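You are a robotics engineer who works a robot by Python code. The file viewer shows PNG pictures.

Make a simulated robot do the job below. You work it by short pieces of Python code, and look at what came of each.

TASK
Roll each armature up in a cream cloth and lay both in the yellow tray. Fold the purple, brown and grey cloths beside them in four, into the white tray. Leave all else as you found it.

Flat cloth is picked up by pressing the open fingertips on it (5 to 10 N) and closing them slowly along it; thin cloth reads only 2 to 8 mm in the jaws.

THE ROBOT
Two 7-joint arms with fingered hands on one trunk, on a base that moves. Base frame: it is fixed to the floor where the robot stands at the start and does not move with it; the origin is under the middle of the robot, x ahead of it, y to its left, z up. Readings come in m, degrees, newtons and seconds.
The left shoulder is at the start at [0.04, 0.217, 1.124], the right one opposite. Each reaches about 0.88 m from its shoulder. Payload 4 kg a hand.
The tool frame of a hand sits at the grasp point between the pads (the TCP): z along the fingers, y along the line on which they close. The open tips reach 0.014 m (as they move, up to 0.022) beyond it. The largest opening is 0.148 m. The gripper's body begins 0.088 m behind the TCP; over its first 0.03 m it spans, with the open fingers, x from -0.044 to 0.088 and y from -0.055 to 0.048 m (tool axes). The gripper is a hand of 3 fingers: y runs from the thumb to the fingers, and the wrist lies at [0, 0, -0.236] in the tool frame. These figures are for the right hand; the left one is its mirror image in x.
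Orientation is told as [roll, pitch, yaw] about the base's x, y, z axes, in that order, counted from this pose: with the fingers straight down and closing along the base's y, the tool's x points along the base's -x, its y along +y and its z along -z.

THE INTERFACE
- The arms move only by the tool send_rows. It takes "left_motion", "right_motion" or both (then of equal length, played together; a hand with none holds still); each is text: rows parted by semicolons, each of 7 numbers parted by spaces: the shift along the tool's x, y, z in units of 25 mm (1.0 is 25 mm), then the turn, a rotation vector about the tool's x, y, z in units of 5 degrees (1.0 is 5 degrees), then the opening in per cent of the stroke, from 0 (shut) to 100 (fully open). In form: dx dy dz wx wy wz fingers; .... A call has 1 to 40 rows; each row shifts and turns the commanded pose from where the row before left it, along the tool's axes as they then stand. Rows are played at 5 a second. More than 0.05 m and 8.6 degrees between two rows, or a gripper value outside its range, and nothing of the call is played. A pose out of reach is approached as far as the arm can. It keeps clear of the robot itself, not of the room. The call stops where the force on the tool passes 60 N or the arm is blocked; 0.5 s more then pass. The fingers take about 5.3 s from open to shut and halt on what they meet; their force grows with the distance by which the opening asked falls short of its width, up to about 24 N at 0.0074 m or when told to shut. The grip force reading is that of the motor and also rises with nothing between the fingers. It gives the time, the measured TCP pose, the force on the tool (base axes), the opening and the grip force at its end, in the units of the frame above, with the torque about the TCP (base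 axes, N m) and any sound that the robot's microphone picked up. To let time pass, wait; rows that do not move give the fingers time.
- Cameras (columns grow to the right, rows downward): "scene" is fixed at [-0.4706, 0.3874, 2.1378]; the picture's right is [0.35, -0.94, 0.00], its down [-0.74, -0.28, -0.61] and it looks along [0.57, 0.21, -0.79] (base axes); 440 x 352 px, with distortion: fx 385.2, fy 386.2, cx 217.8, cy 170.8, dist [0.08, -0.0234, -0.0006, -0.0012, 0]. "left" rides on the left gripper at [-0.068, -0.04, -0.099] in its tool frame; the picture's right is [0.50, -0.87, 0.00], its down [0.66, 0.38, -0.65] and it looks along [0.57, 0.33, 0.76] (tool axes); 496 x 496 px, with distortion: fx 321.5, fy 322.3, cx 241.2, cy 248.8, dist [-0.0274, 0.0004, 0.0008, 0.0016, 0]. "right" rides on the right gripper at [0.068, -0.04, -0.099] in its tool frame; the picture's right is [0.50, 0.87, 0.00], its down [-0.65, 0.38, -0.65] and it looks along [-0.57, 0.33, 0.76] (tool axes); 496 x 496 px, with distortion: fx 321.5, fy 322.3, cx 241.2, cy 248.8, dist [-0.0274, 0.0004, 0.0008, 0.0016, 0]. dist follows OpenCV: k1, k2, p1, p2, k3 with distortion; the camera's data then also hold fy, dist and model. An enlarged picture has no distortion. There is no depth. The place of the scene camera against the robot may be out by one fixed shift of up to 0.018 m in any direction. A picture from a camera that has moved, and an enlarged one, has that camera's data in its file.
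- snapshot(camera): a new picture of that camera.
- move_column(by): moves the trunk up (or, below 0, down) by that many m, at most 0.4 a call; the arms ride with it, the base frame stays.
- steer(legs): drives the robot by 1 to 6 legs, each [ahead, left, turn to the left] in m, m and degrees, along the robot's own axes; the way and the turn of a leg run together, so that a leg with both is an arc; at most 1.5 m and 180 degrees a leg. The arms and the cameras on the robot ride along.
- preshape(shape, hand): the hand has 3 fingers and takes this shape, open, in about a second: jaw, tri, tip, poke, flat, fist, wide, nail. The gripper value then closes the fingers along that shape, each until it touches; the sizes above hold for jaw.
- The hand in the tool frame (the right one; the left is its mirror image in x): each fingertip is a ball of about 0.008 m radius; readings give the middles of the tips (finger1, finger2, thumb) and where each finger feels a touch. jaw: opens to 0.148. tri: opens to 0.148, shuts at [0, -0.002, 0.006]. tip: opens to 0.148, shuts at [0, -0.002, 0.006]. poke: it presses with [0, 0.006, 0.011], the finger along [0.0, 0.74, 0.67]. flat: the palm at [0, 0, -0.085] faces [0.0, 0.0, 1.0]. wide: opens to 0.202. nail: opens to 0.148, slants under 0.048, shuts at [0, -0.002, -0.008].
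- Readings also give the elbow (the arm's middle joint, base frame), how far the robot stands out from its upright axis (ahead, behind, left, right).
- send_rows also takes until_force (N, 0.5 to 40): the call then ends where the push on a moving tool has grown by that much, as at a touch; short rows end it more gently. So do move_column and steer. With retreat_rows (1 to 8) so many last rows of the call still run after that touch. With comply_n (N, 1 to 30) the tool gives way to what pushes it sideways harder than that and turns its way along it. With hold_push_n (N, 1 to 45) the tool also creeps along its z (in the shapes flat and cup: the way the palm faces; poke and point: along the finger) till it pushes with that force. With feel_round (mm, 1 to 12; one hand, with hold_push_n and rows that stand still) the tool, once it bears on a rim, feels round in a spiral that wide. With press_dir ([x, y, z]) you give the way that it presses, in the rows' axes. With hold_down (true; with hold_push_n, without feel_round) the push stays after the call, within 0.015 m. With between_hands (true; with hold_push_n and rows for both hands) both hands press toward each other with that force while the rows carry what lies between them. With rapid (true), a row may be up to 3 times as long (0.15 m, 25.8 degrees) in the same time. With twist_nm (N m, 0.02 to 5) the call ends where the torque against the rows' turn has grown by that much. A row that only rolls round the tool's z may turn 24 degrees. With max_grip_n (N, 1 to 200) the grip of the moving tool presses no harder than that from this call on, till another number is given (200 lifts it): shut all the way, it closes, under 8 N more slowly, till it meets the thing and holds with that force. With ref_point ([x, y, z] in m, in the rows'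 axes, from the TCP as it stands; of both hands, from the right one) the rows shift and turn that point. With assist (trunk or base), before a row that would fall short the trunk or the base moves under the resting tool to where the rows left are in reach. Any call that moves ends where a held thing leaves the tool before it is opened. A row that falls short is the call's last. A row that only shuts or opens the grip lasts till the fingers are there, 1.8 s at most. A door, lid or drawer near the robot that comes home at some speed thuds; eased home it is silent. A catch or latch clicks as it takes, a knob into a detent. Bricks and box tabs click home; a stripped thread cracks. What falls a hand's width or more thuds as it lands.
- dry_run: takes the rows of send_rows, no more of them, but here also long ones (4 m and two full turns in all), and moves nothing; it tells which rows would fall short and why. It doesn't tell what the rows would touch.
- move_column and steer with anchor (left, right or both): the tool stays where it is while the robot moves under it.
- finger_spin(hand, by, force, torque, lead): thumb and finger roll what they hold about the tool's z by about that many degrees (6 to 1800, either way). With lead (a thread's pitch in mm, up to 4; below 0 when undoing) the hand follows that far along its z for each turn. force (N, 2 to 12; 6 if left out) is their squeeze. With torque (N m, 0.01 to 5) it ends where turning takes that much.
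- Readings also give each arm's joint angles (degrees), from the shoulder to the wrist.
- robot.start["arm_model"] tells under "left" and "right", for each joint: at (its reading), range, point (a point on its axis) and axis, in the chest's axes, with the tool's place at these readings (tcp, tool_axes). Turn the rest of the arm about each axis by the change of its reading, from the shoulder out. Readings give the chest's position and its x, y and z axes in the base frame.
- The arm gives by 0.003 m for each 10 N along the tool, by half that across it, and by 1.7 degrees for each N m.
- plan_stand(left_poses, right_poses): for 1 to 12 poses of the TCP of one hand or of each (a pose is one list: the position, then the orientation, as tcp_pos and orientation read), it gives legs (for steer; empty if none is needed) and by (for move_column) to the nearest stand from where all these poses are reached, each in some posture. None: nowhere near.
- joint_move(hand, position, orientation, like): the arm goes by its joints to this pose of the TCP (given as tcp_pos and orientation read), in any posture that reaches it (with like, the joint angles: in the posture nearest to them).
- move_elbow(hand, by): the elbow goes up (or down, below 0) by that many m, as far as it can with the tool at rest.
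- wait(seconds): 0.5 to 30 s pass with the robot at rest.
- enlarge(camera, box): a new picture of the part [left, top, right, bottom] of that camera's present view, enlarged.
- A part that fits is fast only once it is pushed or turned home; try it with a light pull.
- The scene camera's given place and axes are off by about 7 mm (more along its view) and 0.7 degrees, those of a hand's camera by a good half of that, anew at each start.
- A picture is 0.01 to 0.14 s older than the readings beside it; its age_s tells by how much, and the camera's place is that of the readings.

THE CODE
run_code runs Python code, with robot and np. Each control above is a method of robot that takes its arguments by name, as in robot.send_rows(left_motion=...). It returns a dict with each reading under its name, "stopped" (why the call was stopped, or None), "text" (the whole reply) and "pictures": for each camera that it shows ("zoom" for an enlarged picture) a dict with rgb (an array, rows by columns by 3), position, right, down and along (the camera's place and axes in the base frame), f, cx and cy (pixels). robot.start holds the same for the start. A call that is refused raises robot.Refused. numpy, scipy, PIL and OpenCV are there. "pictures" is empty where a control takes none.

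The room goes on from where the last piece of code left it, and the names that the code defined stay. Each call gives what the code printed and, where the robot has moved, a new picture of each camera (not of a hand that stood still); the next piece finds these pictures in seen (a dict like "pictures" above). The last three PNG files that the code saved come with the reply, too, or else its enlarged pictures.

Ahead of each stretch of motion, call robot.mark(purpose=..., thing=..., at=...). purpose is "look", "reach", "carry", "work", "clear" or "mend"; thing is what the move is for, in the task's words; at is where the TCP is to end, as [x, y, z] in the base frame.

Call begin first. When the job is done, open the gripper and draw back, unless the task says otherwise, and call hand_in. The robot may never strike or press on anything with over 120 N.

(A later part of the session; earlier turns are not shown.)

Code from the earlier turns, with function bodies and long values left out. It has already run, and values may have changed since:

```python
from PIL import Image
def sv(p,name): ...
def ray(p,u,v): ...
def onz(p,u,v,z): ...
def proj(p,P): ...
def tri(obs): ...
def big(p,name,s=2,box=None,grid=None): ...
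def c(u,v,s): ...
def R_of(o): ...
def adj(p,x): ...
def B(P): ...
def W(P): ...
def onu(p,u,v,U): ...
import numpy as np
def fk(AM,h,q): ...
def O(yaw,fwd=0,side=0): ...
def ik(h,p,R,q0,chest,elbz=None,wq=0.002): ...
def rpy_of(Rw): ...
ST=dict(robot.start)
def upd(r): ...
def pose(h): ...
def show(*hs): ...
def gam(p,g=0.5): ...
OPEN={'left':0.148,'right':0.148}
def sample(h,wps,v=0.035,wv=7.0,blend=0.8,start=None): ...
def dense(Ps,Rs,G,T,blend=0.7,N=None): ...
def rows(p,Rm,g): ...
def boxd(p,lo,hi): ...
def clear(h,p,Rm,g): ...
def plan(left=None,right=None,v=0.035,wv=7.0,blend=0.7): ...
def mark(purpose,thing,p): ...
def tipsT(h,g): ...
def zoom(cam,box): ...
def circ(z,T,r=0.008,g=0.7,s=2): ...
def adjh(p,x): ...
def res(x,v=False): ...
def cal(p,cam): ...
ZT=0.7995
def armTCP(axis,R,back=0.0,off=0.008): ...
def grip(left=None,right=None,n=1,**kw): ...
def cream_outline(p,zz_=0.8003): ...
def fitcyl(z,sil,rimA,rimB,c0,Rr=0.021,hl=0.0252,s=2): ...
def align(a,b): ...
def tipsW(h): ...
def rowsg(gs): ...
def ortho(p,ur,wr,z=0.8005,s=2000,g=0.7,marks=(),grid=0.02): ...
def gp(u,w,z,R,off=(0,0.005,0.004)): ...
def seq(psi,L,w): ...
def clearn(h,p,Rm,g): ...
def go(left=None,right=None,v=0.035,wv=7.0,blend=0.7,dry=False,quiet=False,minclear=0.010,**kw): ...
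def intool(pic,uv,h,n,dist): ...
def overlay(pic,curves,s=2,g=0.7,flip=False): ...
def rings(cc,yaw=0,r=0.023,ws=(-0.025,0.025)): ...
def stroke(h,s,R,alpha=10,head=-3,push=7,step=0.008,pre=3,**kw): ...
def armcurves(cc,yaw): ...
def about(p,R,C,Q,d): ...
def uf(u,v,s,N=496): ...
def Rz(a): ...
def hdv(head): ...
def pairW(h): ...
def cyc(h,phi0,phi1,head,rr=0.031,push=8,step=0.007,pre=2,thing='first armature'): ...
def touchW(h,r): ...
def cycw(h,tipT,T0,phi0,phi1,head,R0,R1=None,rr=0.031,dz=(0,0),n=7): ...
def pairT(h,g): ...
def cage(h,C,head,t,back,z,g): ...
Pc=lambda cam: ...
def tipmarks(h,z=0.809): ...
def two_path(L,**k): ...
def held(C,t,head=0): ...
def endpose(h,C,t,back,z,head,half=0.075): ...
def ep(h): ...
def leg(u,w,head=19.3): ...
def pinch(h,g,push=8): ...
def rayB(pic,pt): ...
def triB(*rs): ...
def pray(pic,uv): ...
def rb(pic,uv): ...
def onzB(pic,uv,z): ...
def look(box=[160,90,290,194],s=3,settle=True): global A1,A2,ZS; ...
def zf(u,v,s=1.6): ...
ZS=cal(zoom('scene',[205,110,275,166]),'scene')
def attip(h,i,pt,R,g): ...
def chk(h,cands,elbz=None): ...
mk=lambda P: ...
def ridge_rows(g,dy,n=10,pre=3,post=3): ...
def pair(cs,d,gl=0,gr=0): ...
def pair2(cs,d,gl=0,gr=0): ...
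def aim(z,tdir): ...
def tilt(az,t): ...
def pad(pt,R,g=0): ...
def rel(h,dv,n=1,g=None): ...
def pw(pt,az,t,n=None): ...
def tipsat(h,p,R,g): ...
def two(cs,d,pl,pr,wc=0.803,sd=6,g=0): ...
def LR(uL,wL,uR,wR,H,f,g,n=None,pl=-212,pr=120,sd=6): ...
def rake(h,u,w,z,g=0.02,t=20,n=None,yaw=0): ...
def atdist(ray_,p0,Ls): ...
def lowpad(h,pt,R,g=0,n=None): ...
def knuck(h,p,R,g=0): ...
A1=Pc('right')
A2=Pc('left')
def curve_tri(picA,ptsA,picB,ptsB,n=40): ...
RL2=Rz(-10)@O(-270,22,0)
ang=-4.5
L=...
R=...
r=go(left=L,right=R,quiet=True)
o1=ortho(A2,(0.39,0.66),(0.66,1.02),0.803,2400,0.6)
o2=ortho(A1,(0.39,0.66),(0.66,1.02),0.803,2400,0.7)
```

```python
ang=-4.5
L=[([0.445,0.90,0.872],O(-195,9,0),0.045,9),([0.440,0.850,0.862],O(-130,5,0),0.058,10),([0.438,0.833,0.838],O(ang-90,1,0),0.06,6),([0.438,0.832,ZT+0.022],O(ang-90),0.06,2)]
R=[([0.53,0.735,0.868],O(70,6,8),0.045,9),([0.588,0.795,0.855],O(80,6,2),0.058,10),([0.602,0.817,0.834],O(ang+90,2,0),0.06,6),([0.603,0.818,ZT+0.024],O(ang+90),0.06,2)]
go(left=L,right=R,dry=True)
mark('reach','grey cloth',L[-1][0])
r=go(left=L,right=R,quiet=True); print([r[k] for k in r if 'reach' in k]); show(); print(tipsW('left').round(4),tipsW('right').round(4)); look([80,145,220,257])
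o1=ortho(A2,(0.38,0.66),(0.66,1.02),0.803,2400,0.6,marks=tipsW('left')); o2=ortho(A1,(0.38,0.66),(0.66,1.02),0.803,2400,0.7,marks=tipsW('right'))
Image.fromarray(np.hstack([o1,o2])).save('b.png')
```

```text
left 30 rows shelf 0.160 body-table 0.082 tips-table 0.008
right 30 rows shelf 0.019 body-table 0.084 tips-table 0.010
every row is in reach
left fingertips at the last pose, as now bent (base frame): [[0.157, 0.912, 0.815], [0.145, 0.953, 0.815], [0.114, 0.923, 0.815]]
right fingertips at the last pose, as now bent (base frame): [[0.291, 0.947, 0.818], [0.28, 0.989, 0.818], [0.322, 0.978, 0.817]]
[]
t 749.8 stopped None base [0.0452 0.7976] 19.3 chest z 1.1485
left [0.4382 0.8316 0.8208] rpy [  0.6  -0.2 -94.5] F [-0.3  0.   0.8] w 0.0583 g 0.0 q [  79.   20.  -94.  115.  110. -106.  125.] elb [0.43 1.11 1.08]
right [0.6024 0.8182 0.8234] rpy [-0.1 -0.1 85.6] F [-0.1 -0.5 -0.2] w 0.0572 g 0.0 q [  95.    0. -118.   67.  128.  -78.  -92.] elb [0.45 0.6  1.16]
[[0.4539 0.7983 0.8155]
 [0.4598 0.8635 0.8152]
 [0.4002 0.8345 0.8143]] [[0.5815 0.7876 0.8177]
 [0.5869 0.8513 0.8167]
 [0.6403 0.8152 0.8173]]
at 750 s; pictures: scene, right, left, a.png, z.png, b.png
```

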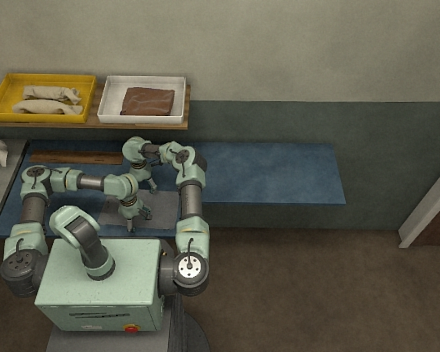

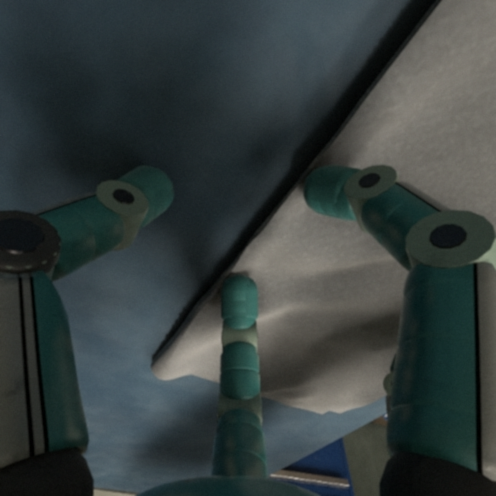

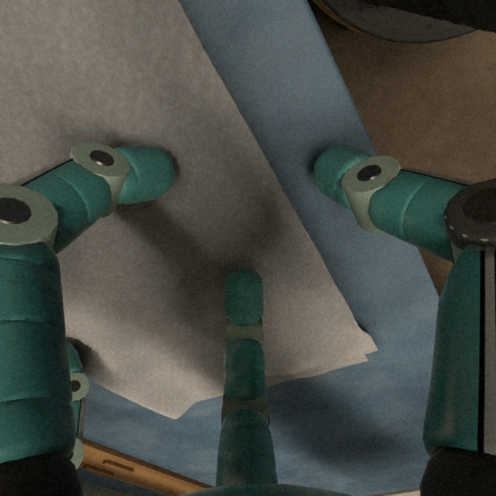

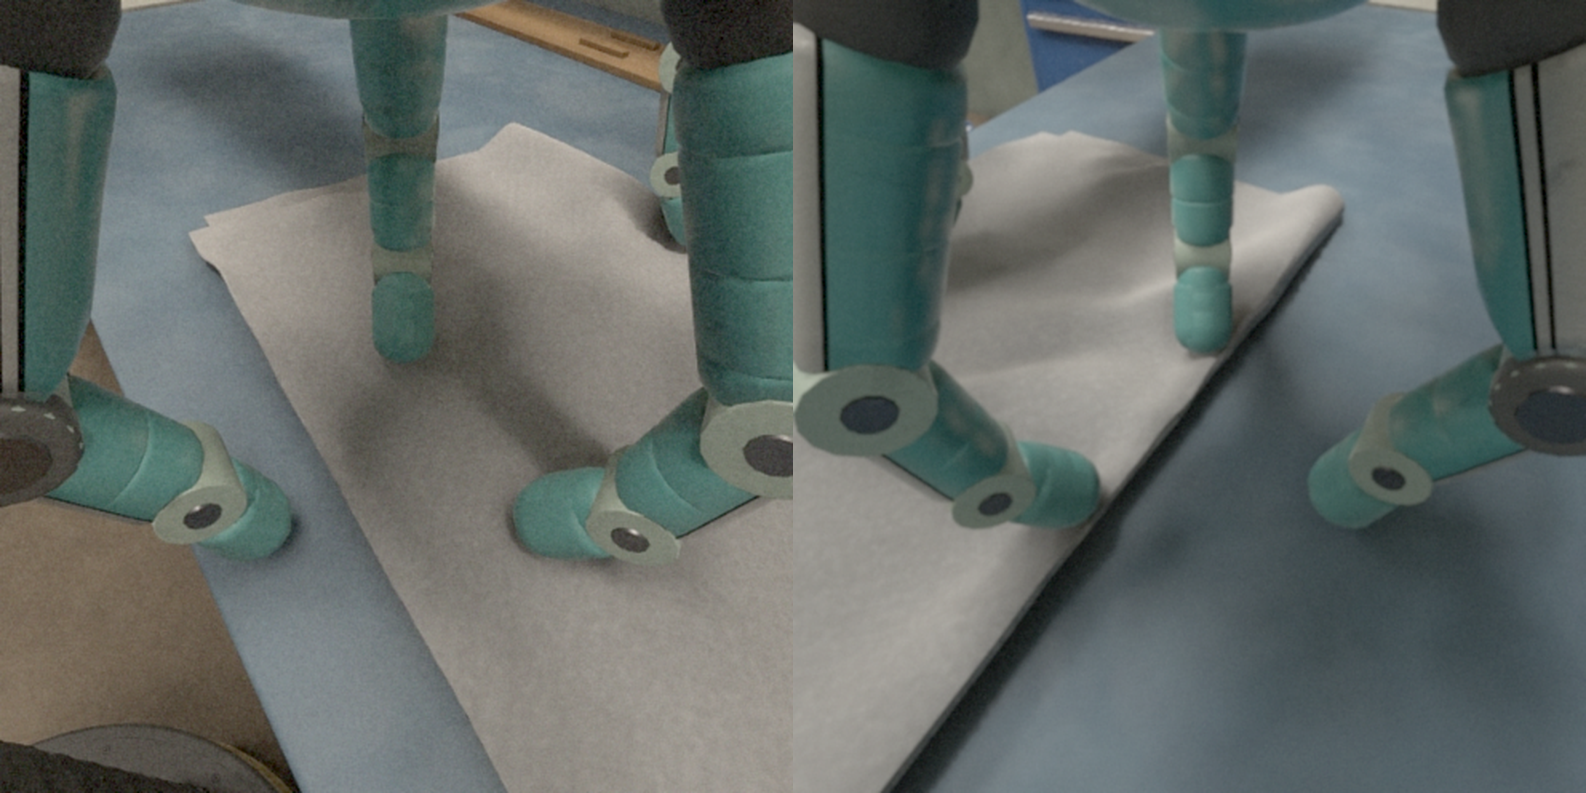

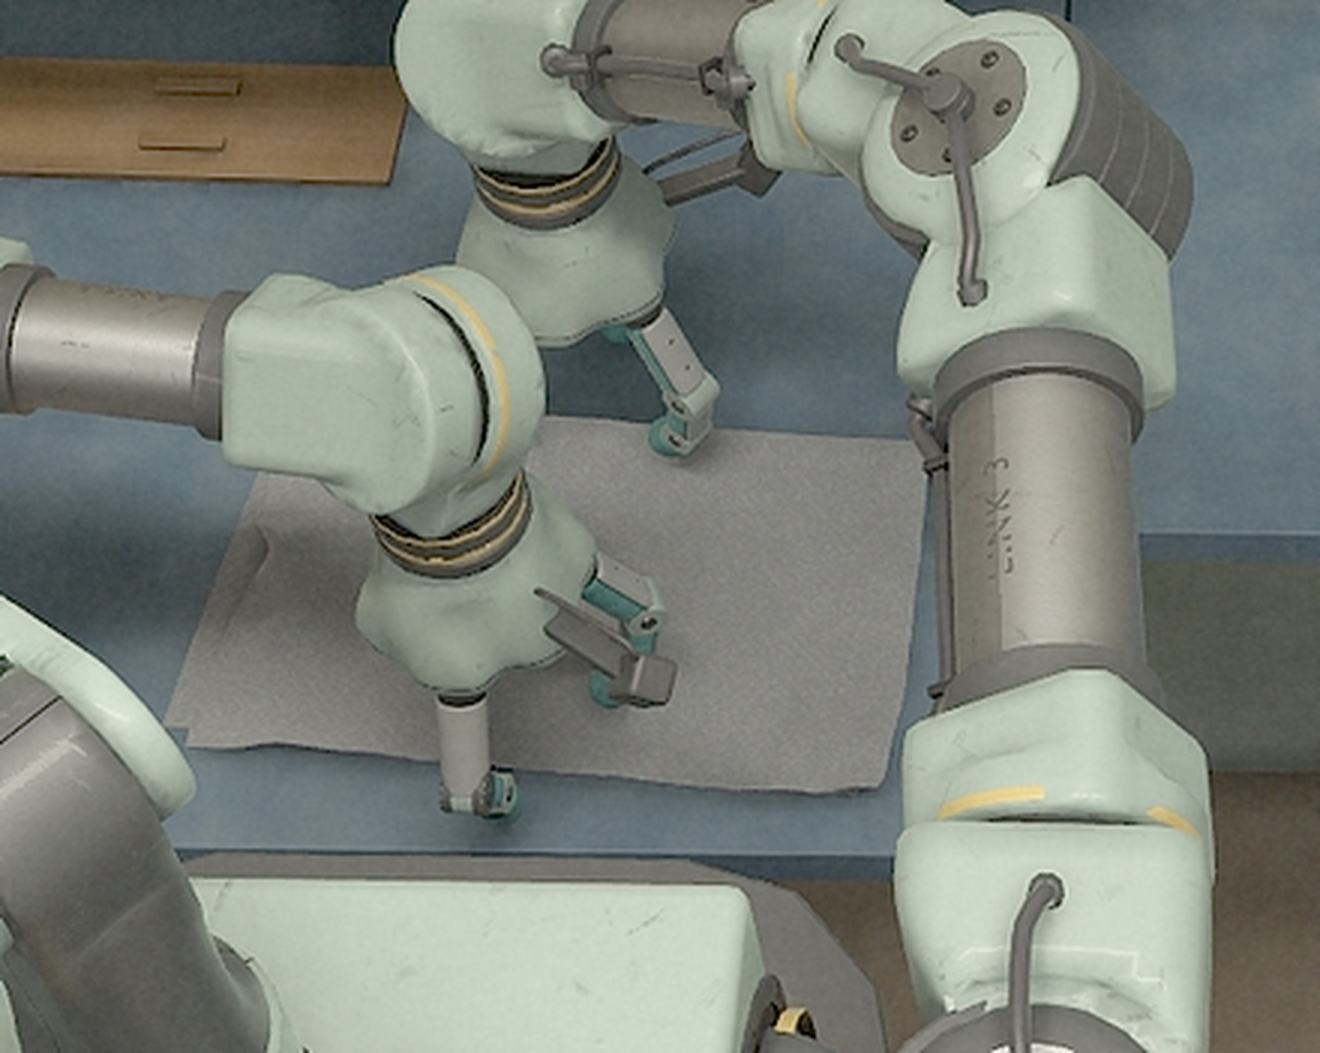

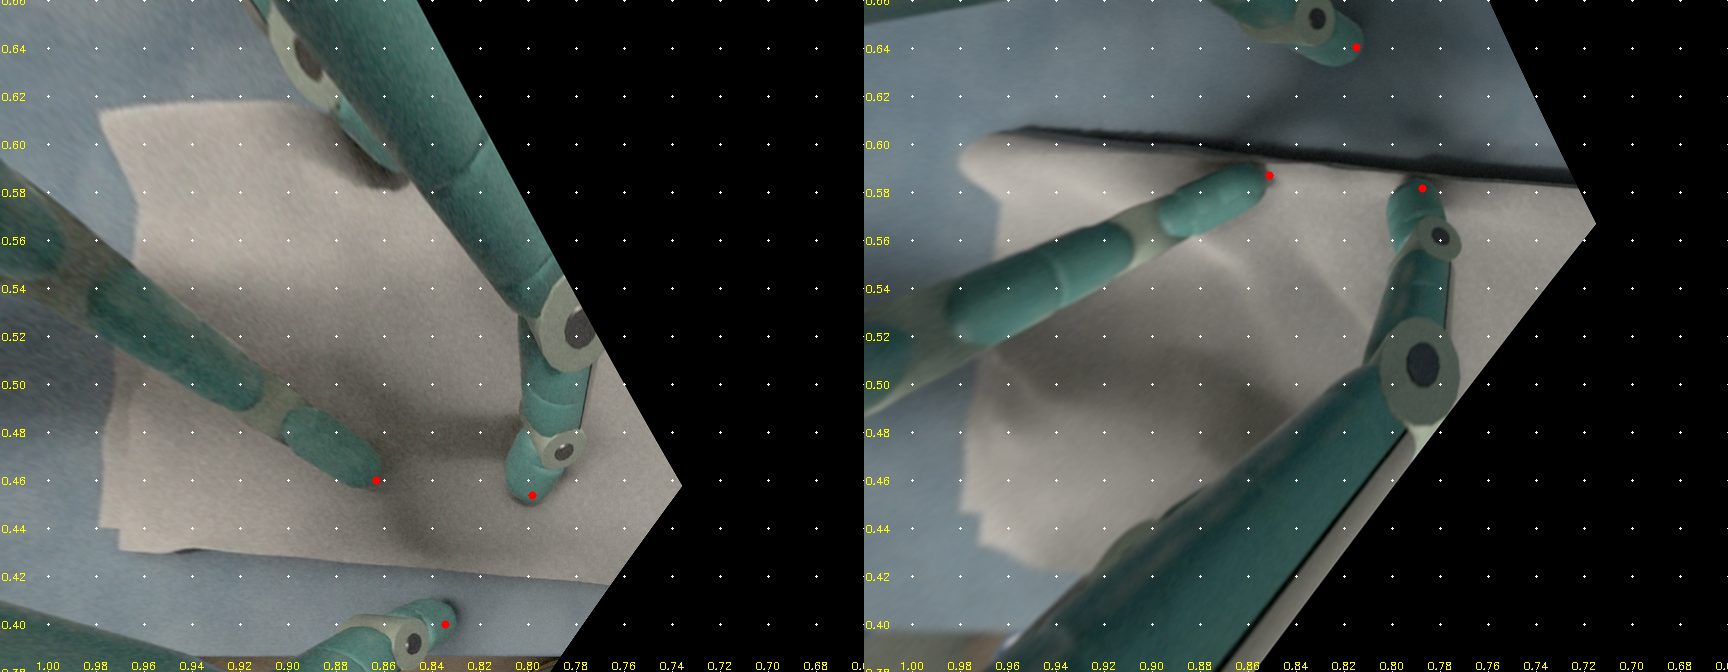

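```python
mark('work','grey cloth',[0.453,0.831,ZT+0.014])
r=go(left=[([0.438,0.832,ZT+0.016],O(ang-90),0.06,2)],right=[([0.598,0.819,ZT+0.018],O(ang+90),0.06,2)],quiet=True); show()
r=upd(robot.send_rows(left_motion=ridge_rows(0.06,0.015),right_motion=ridge_rows(0.06,0.018),hold_push_n=9)); OPEN['left']=OPEN['right']=0
show(); print(r['stopped'],ST['left_fingertips'],ST['right_fingertips']); look([80,145,220,257])
```

```text
t 751.2 stopped None base [0.0452 0.7976] 19.3 chest z 1.1485
left [0.4382 0.8319 0.8164] rpy [  0.1   0.1 -94.5] F [-0.7 -0.1  3. ] w 0.0585 g 0.1 q [  78.   20.  -94.  114.  110. -106.  124.] elb [0.43 1.11 1.08]
right [0.5979 0.8187 0.8179] rpy [ 0.4  0.  85.6] F [ 0.2 -0.3  0.4] w 0.0574 g 0.1 q [  94.    0. -118.   67.  128.  -78.  -91.] elb [0.45 0.6  1.16]
t 755.0 stopped None base [0.0452 0.7976] 19.3 chest z 1.1485
left [0.4528 0.8303 0.8148] rpy [ -0.2   0.  -94.5] F [-1.   0.5  5.9] w 0.0044 g 23.6 q [  78.   20.  -94.  111.  110. -105.  121.] elb [0.43 1.11 1.07]
right [0.5808 0.82   0.8155] rpy [ 0.3 -0.1 85.6] F [1.1 0.  8.6] w 0.0013 g 24.3 q [  95.    2. -118.   72.  126.  -76.  -88.] elb [0.45 0.6  1.16]
None [[-0.0107, 0.007, 0.004], [0.0115, 0.0088, 0.0044], [-0.0001, -0.0027, 0.0051]] [[0.0123, 0.0071, 0.0046], [-0.0116, 0.0073, 0.0047], [0.0004, -0.0028, 0.0063]]
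at 755 s; pictures: scene, right, left, a.png, z.png
```

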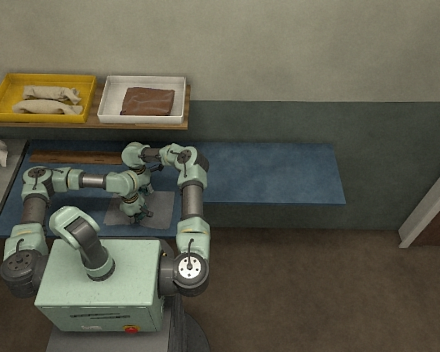

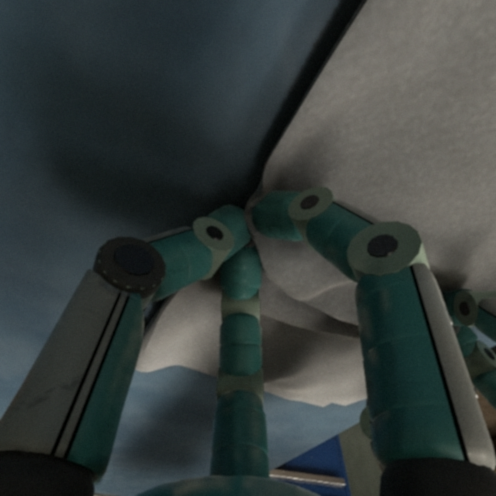

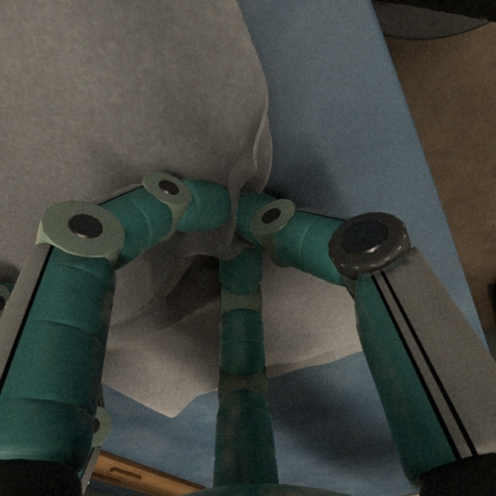

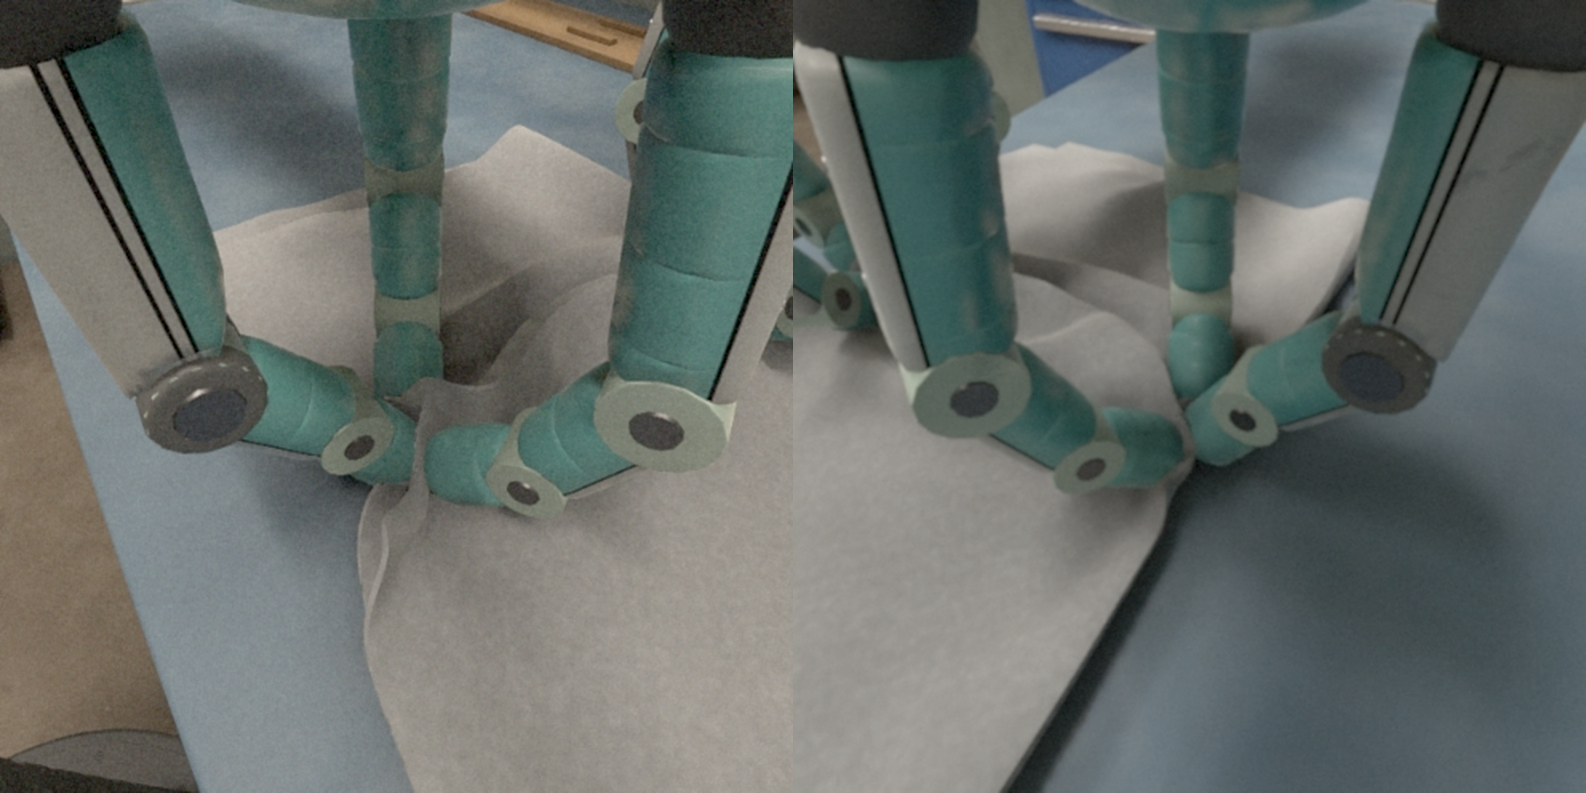

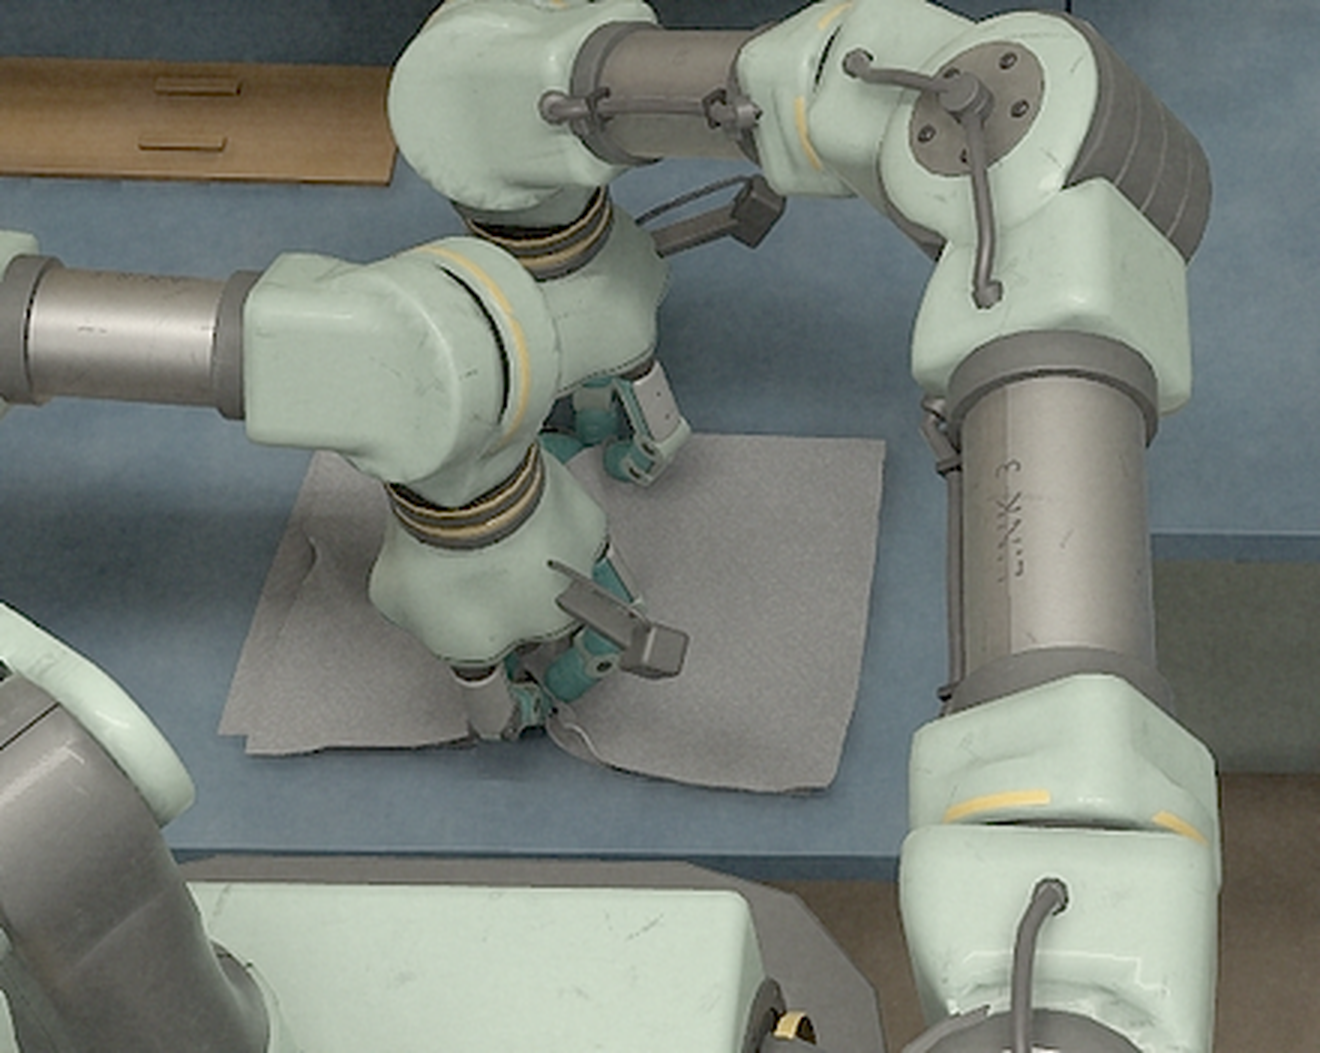

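```python
mark('carry','grey cloth',[0.406,0.83,1.04])
L,R=pair([(0.5165,0.825,0.835,ang,0,2),(0.480,0.825,0.88,ang,0,3)],0.138)
go(left=L,right=R,dry=True)
r=go(left=L,right=R,quiet=True); print([r[k] for k in r if 'reach' in k]); show(); print(ST['left_fingertips'],ST['right_fingertips']); look([80,145,220,257])
```

```text
left 8 rows shelf 0.148 body-table 0.075 tips-table 0.001
right 8 rows shelf 0.025 body-table 0.076 tips-table 0.002
every row is in reach
left fingertips at the last pose, as now bent (base frame): [[0.123, 0.911, 0.873], [0.119, 0.934, 0.872], [0.111, 0.919, 0.872]]
right fingertips at the last pose, as now bent (base frame): [[0.243, 0.941, 0.871], [0.237, 0.964, 0.871], [0.249, 0.956, 0.87]]
[]
t 757.1 stopped None base [0.0452 0.7976] 19.3 chest z 1.149
left [0.4113 0.831  0.8776] rpy [ -0.3   0.  -94.6] F [ 0.1  0.2 -0.6] w 0.0044 g 24.1 q [  87.   20.  -94.  122.  119. -106.  132.] elb [0.44 1.11 1.13]
right [0.5479 0.8202 0.8762] rpy [ 0.  -0.1 85.6] F [ 0.8 -0.4 -0.2] w 0.0013 g 23.9 q [ 103.    4. -117.   85.  128.  -78.  -80.] elb [0.44 0.58 1.22]
[[-0.0111, 0.0078, 0.0039], [0.0115, 0.0088, 0.0044], [-0.0005, -0.0023, 0.005]] [[0.0123, 0.0071, 0.0046], [-0.0116, 0.0073, 0.0047], [0.0004, -0.0028, 0.0063]]
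at 757 s; pictures: scene, right, left, a.png, z.png
```

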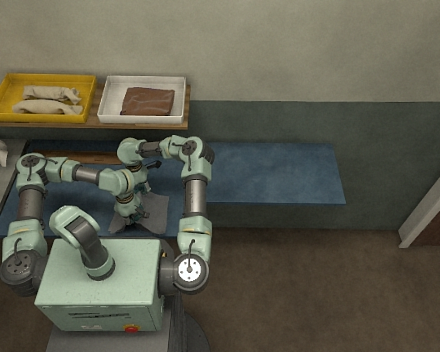

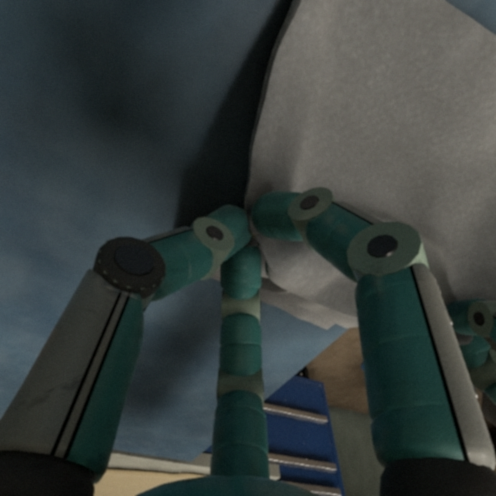

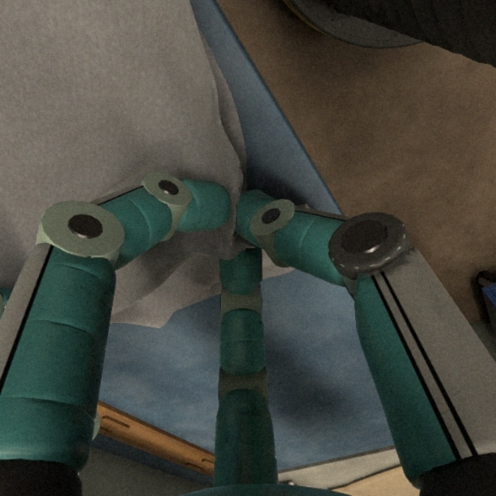

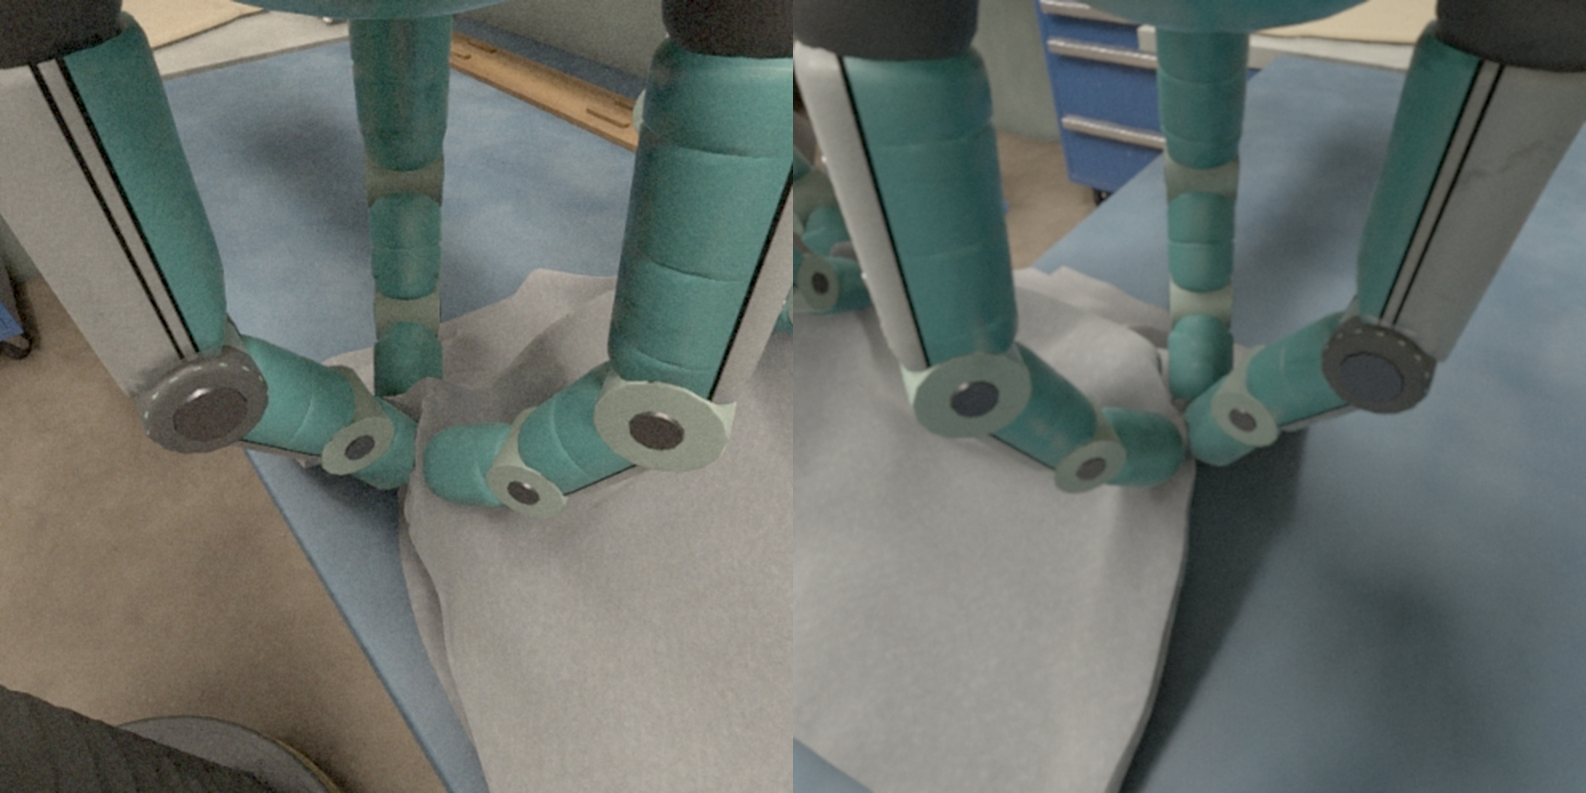

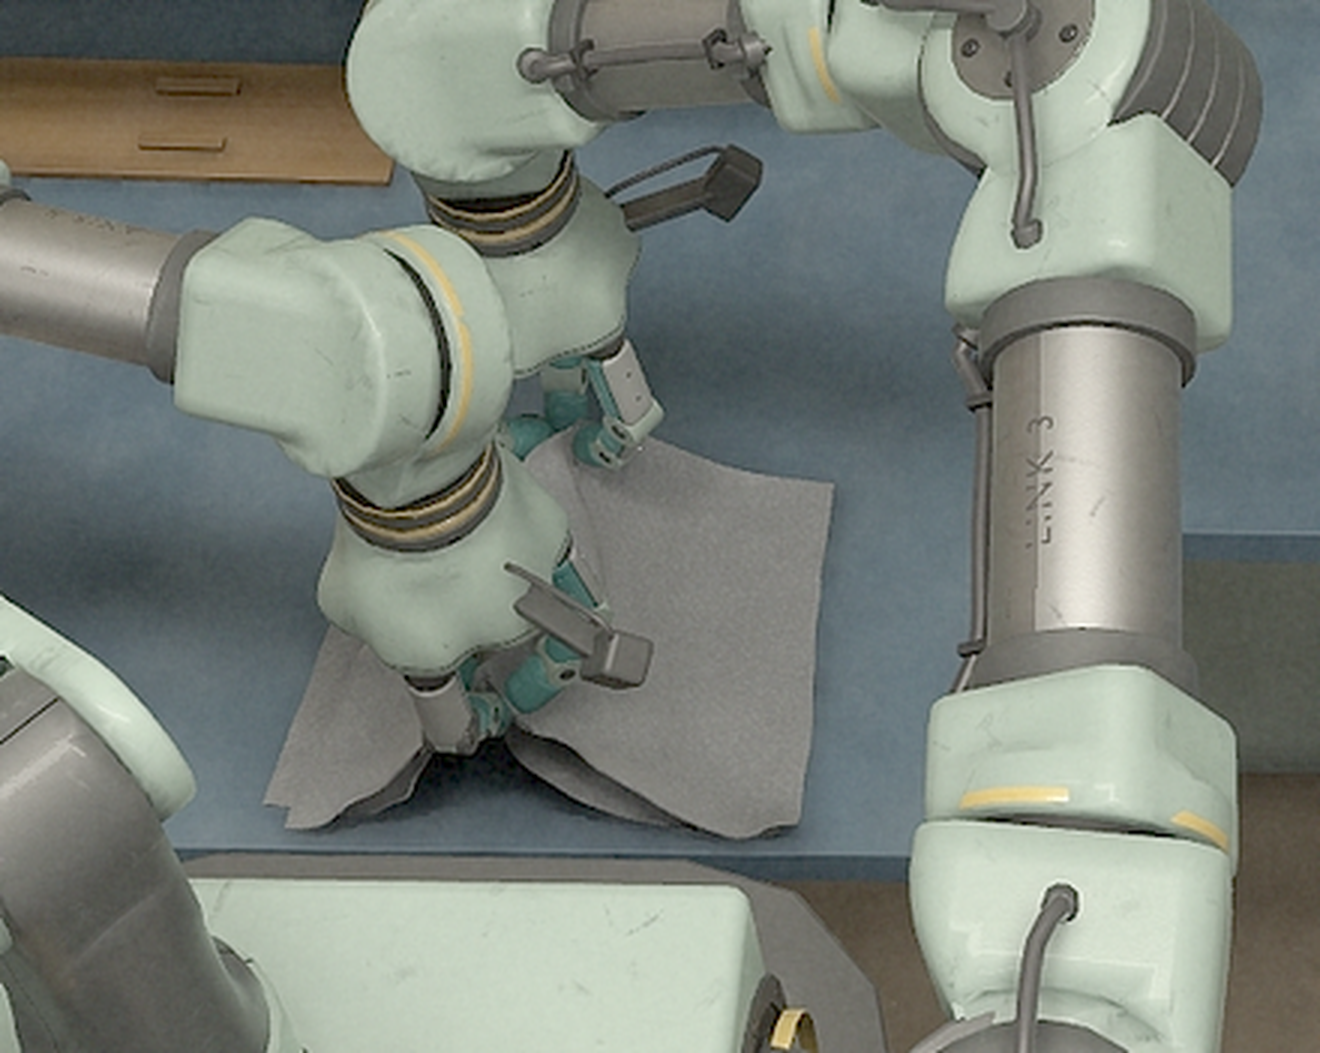

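```python
mark('carry','grey cloth',[0.58,0.846,1.34])
r=upd(robot.move_column(by=0.16)); show()
L,R=pair([(0.475,0.790,1.10,-28,0),(0.475,0.780,1.20,-58,6),(0.50,0.778,1.29,-85,20),(0.58,0.777,1.345,-90,38)],0.139)
D=go(left=L,right=R,v=0.028,wv=6,dry=True)
look([80,110,220,222])
```

```text
t 760.0 stopped None base [0.0452 0.7976] 19.3 chest z 1.3094
left [0.4115 0.8313 1.0378] rpy [ -0.3   0.  -94.6] F [-0.3 -0.1  0.3] w 0.0044 g 23.8 q [  87.   20.  -94.  122.  119. -106.  132.] elb [0.44 1.11 1.29]
right [0.548  0.8202 1.0357] rpy [ 0.1  0.  85.6] F [-0.2 -0.5 -0.1] w 0.0013 g 23.8 q [ 104.    4. -118.   85.  129.  -77.  -80.] elb [0.44 0.58 1.38]
left 20 rows shelf 0.175 body-table 0.298 tips-table 0.224
right 20 rows shelf 0.040 body-table 0.296 tips-table 0.222
every row is in reach
left fingertips at the last pose, as now bent (base frame): [[0.263, 0.979, 1.336], [0.281, 0.985, 1.35], [0.269, 0.992, 1.342]]
right fingertips at the last pose, as now bent (base frame): [[0.303, 0.864, 1.335], [0.321, 0.87, 1.35], [0.316, 0.858, 1.342]]
at 761 s; pictures: scene, right, left, a.png, z.png
```

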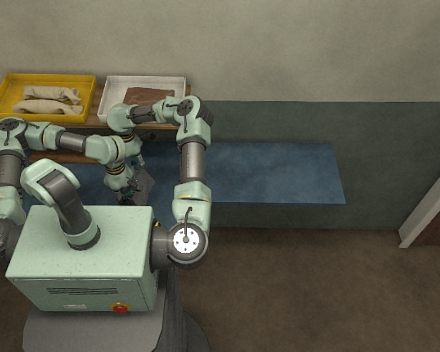

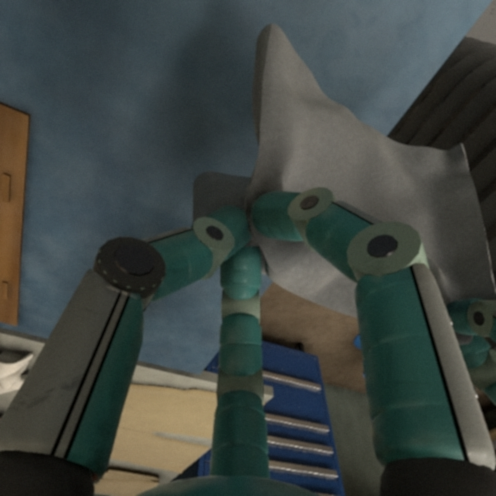

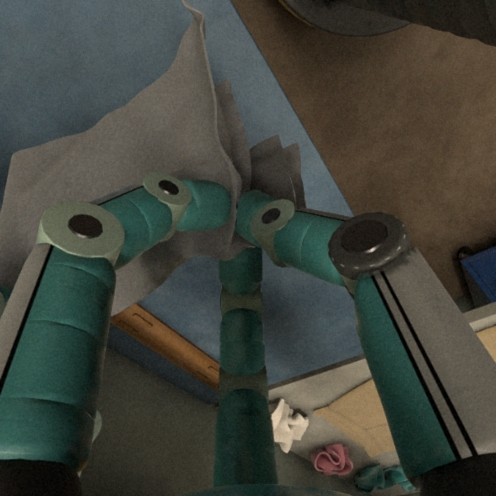

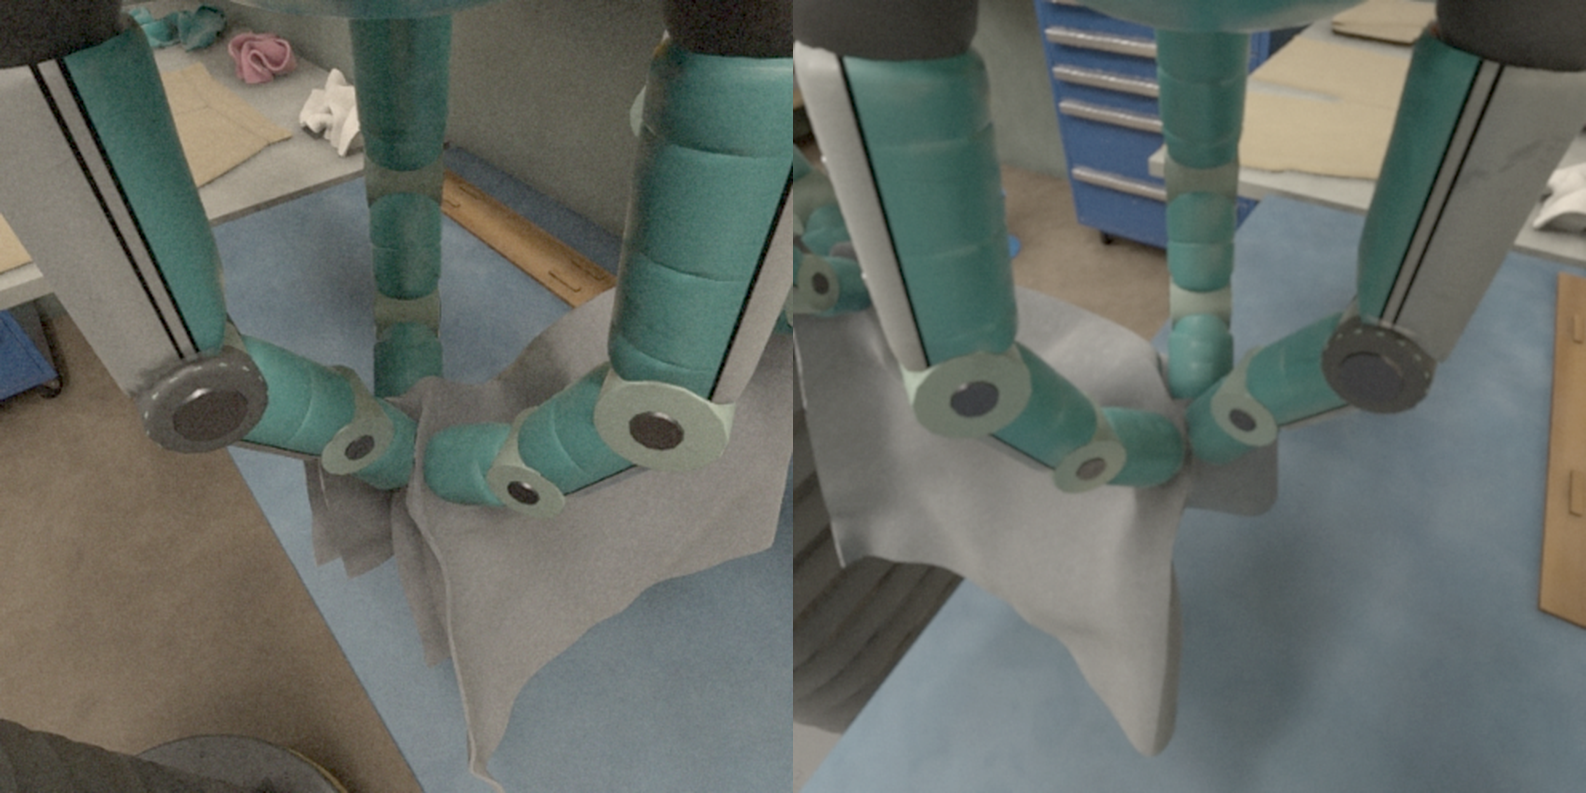

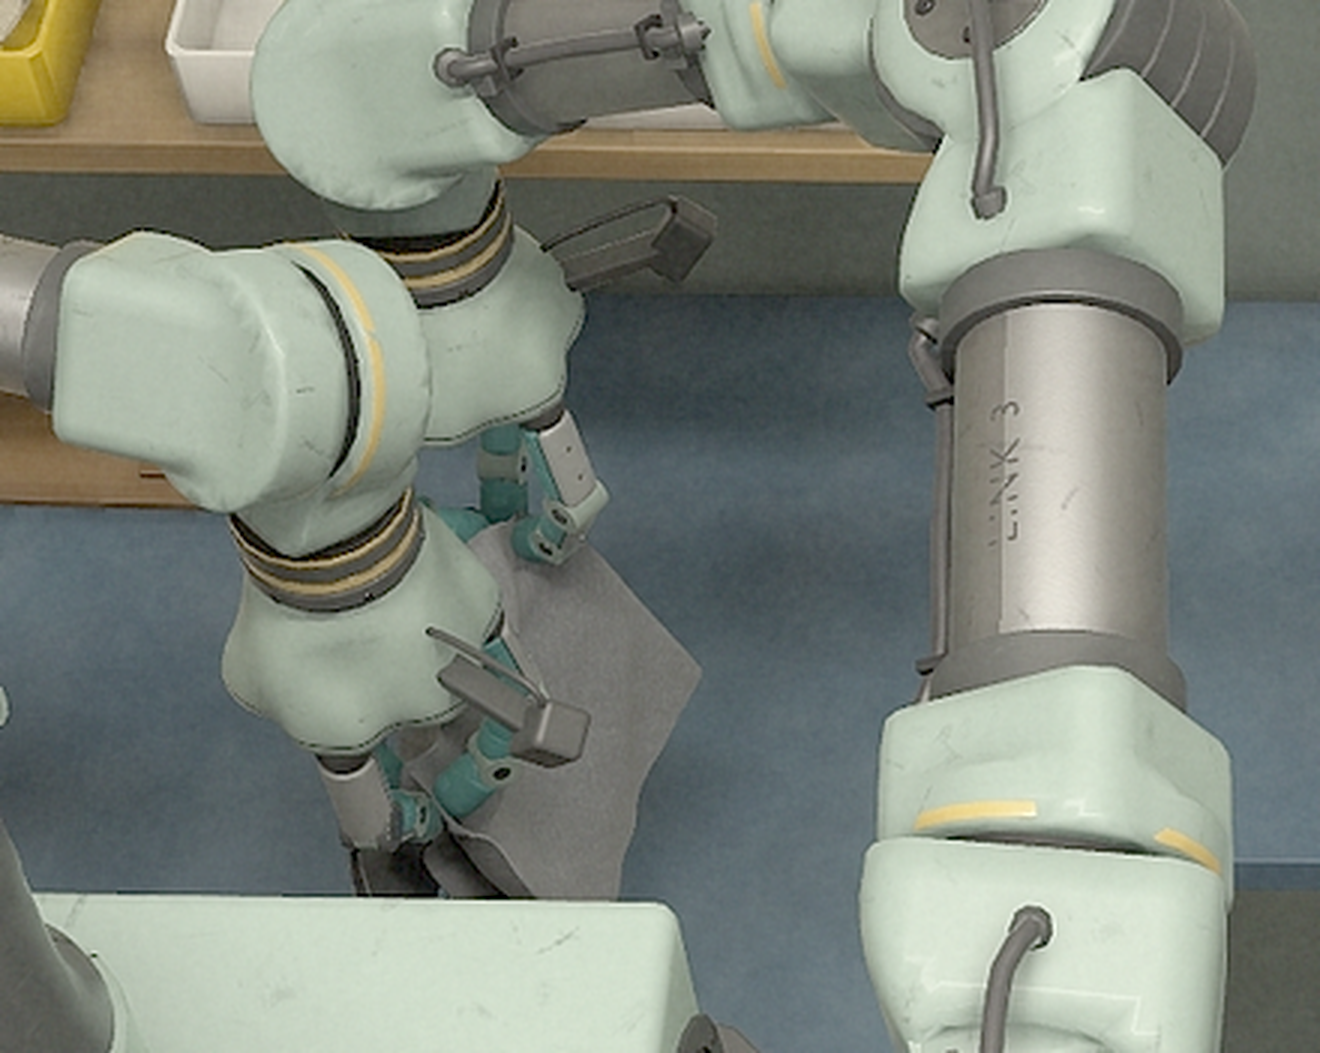

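```python
L,R=pair([(0.475,0.790,1.10,-28,0),(0.475,0.780,1.20,-58,6),(0.50,0.778,1.29,-85,20),(0.58,0.777,1.345,-90,38),(0.70,0.776,1.355,-90,55),(0.77,0.776,1.340,-90,62)],0.140)
mark('carry','grey cloth',L[-1][0])
D=go(left=L,right=R,v=0.028,wv=6,dry=True)
r=go(left=L,right=R,v=0.028,wv=6,quiet=True); print([r[k] for k in r if 'reach' in k]); show(); print(ST['left_fingertips'],ST['right_fingertips']); look([100,50,200,130])
```

```text
left 27 rows shelf 0.124 body-table 0.298 tips-table 0.224
right 27 rows shelf 0.040 body-table 0.296 tips-table 0.222
every row is in reach
left fingertips at the last pose, as now bent (base frame): [[0.447, 1.044, 1.331], [0.458, 1.046, 1.35], [0.449, 1.055, 1.34]]
right fingertips at the last pose, as now bent (base frame): [[0.488, 0.927, 1.329], [0.499, 0.93, 1.35], [0.498, 0.919, 1.34]]
[]
t 767.0 stopped None base [0.0452 0.7976] 19.3 chest z 1.309
left [0.7692 0.8443 1.3418] rpy [ -1.2  62.1 179.3] F [ 2.   1.6 -0.1] w 0.004 g 23.2 q [  87.   10.  -56.   84.   62. -111.   -2.] elb [0.45 1.06 1.31]
right [0.7688 0.7053 1.3422] rpy [ -0.3 -62.2  -0.2] F [ 0.1  0.6 -2.8] w 0.0011 g 23.9 q [ 128.   17. -124.   88.   77.  -61.   16.] elb [0.38 0.5  1.52]
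[[-0.0111, 0.0078, 0.0039], [0.0118, 0.008, 0.0053], [-0.0005, -0.0023, 0.005]] [[0.0141, 0.0053, 0.005], [-0.01, 0.0071, 0.0051], [0.0004, -0.0028, 0.0063]]
at 767 s; pictures: scene, right, left, a.png, z.png
```

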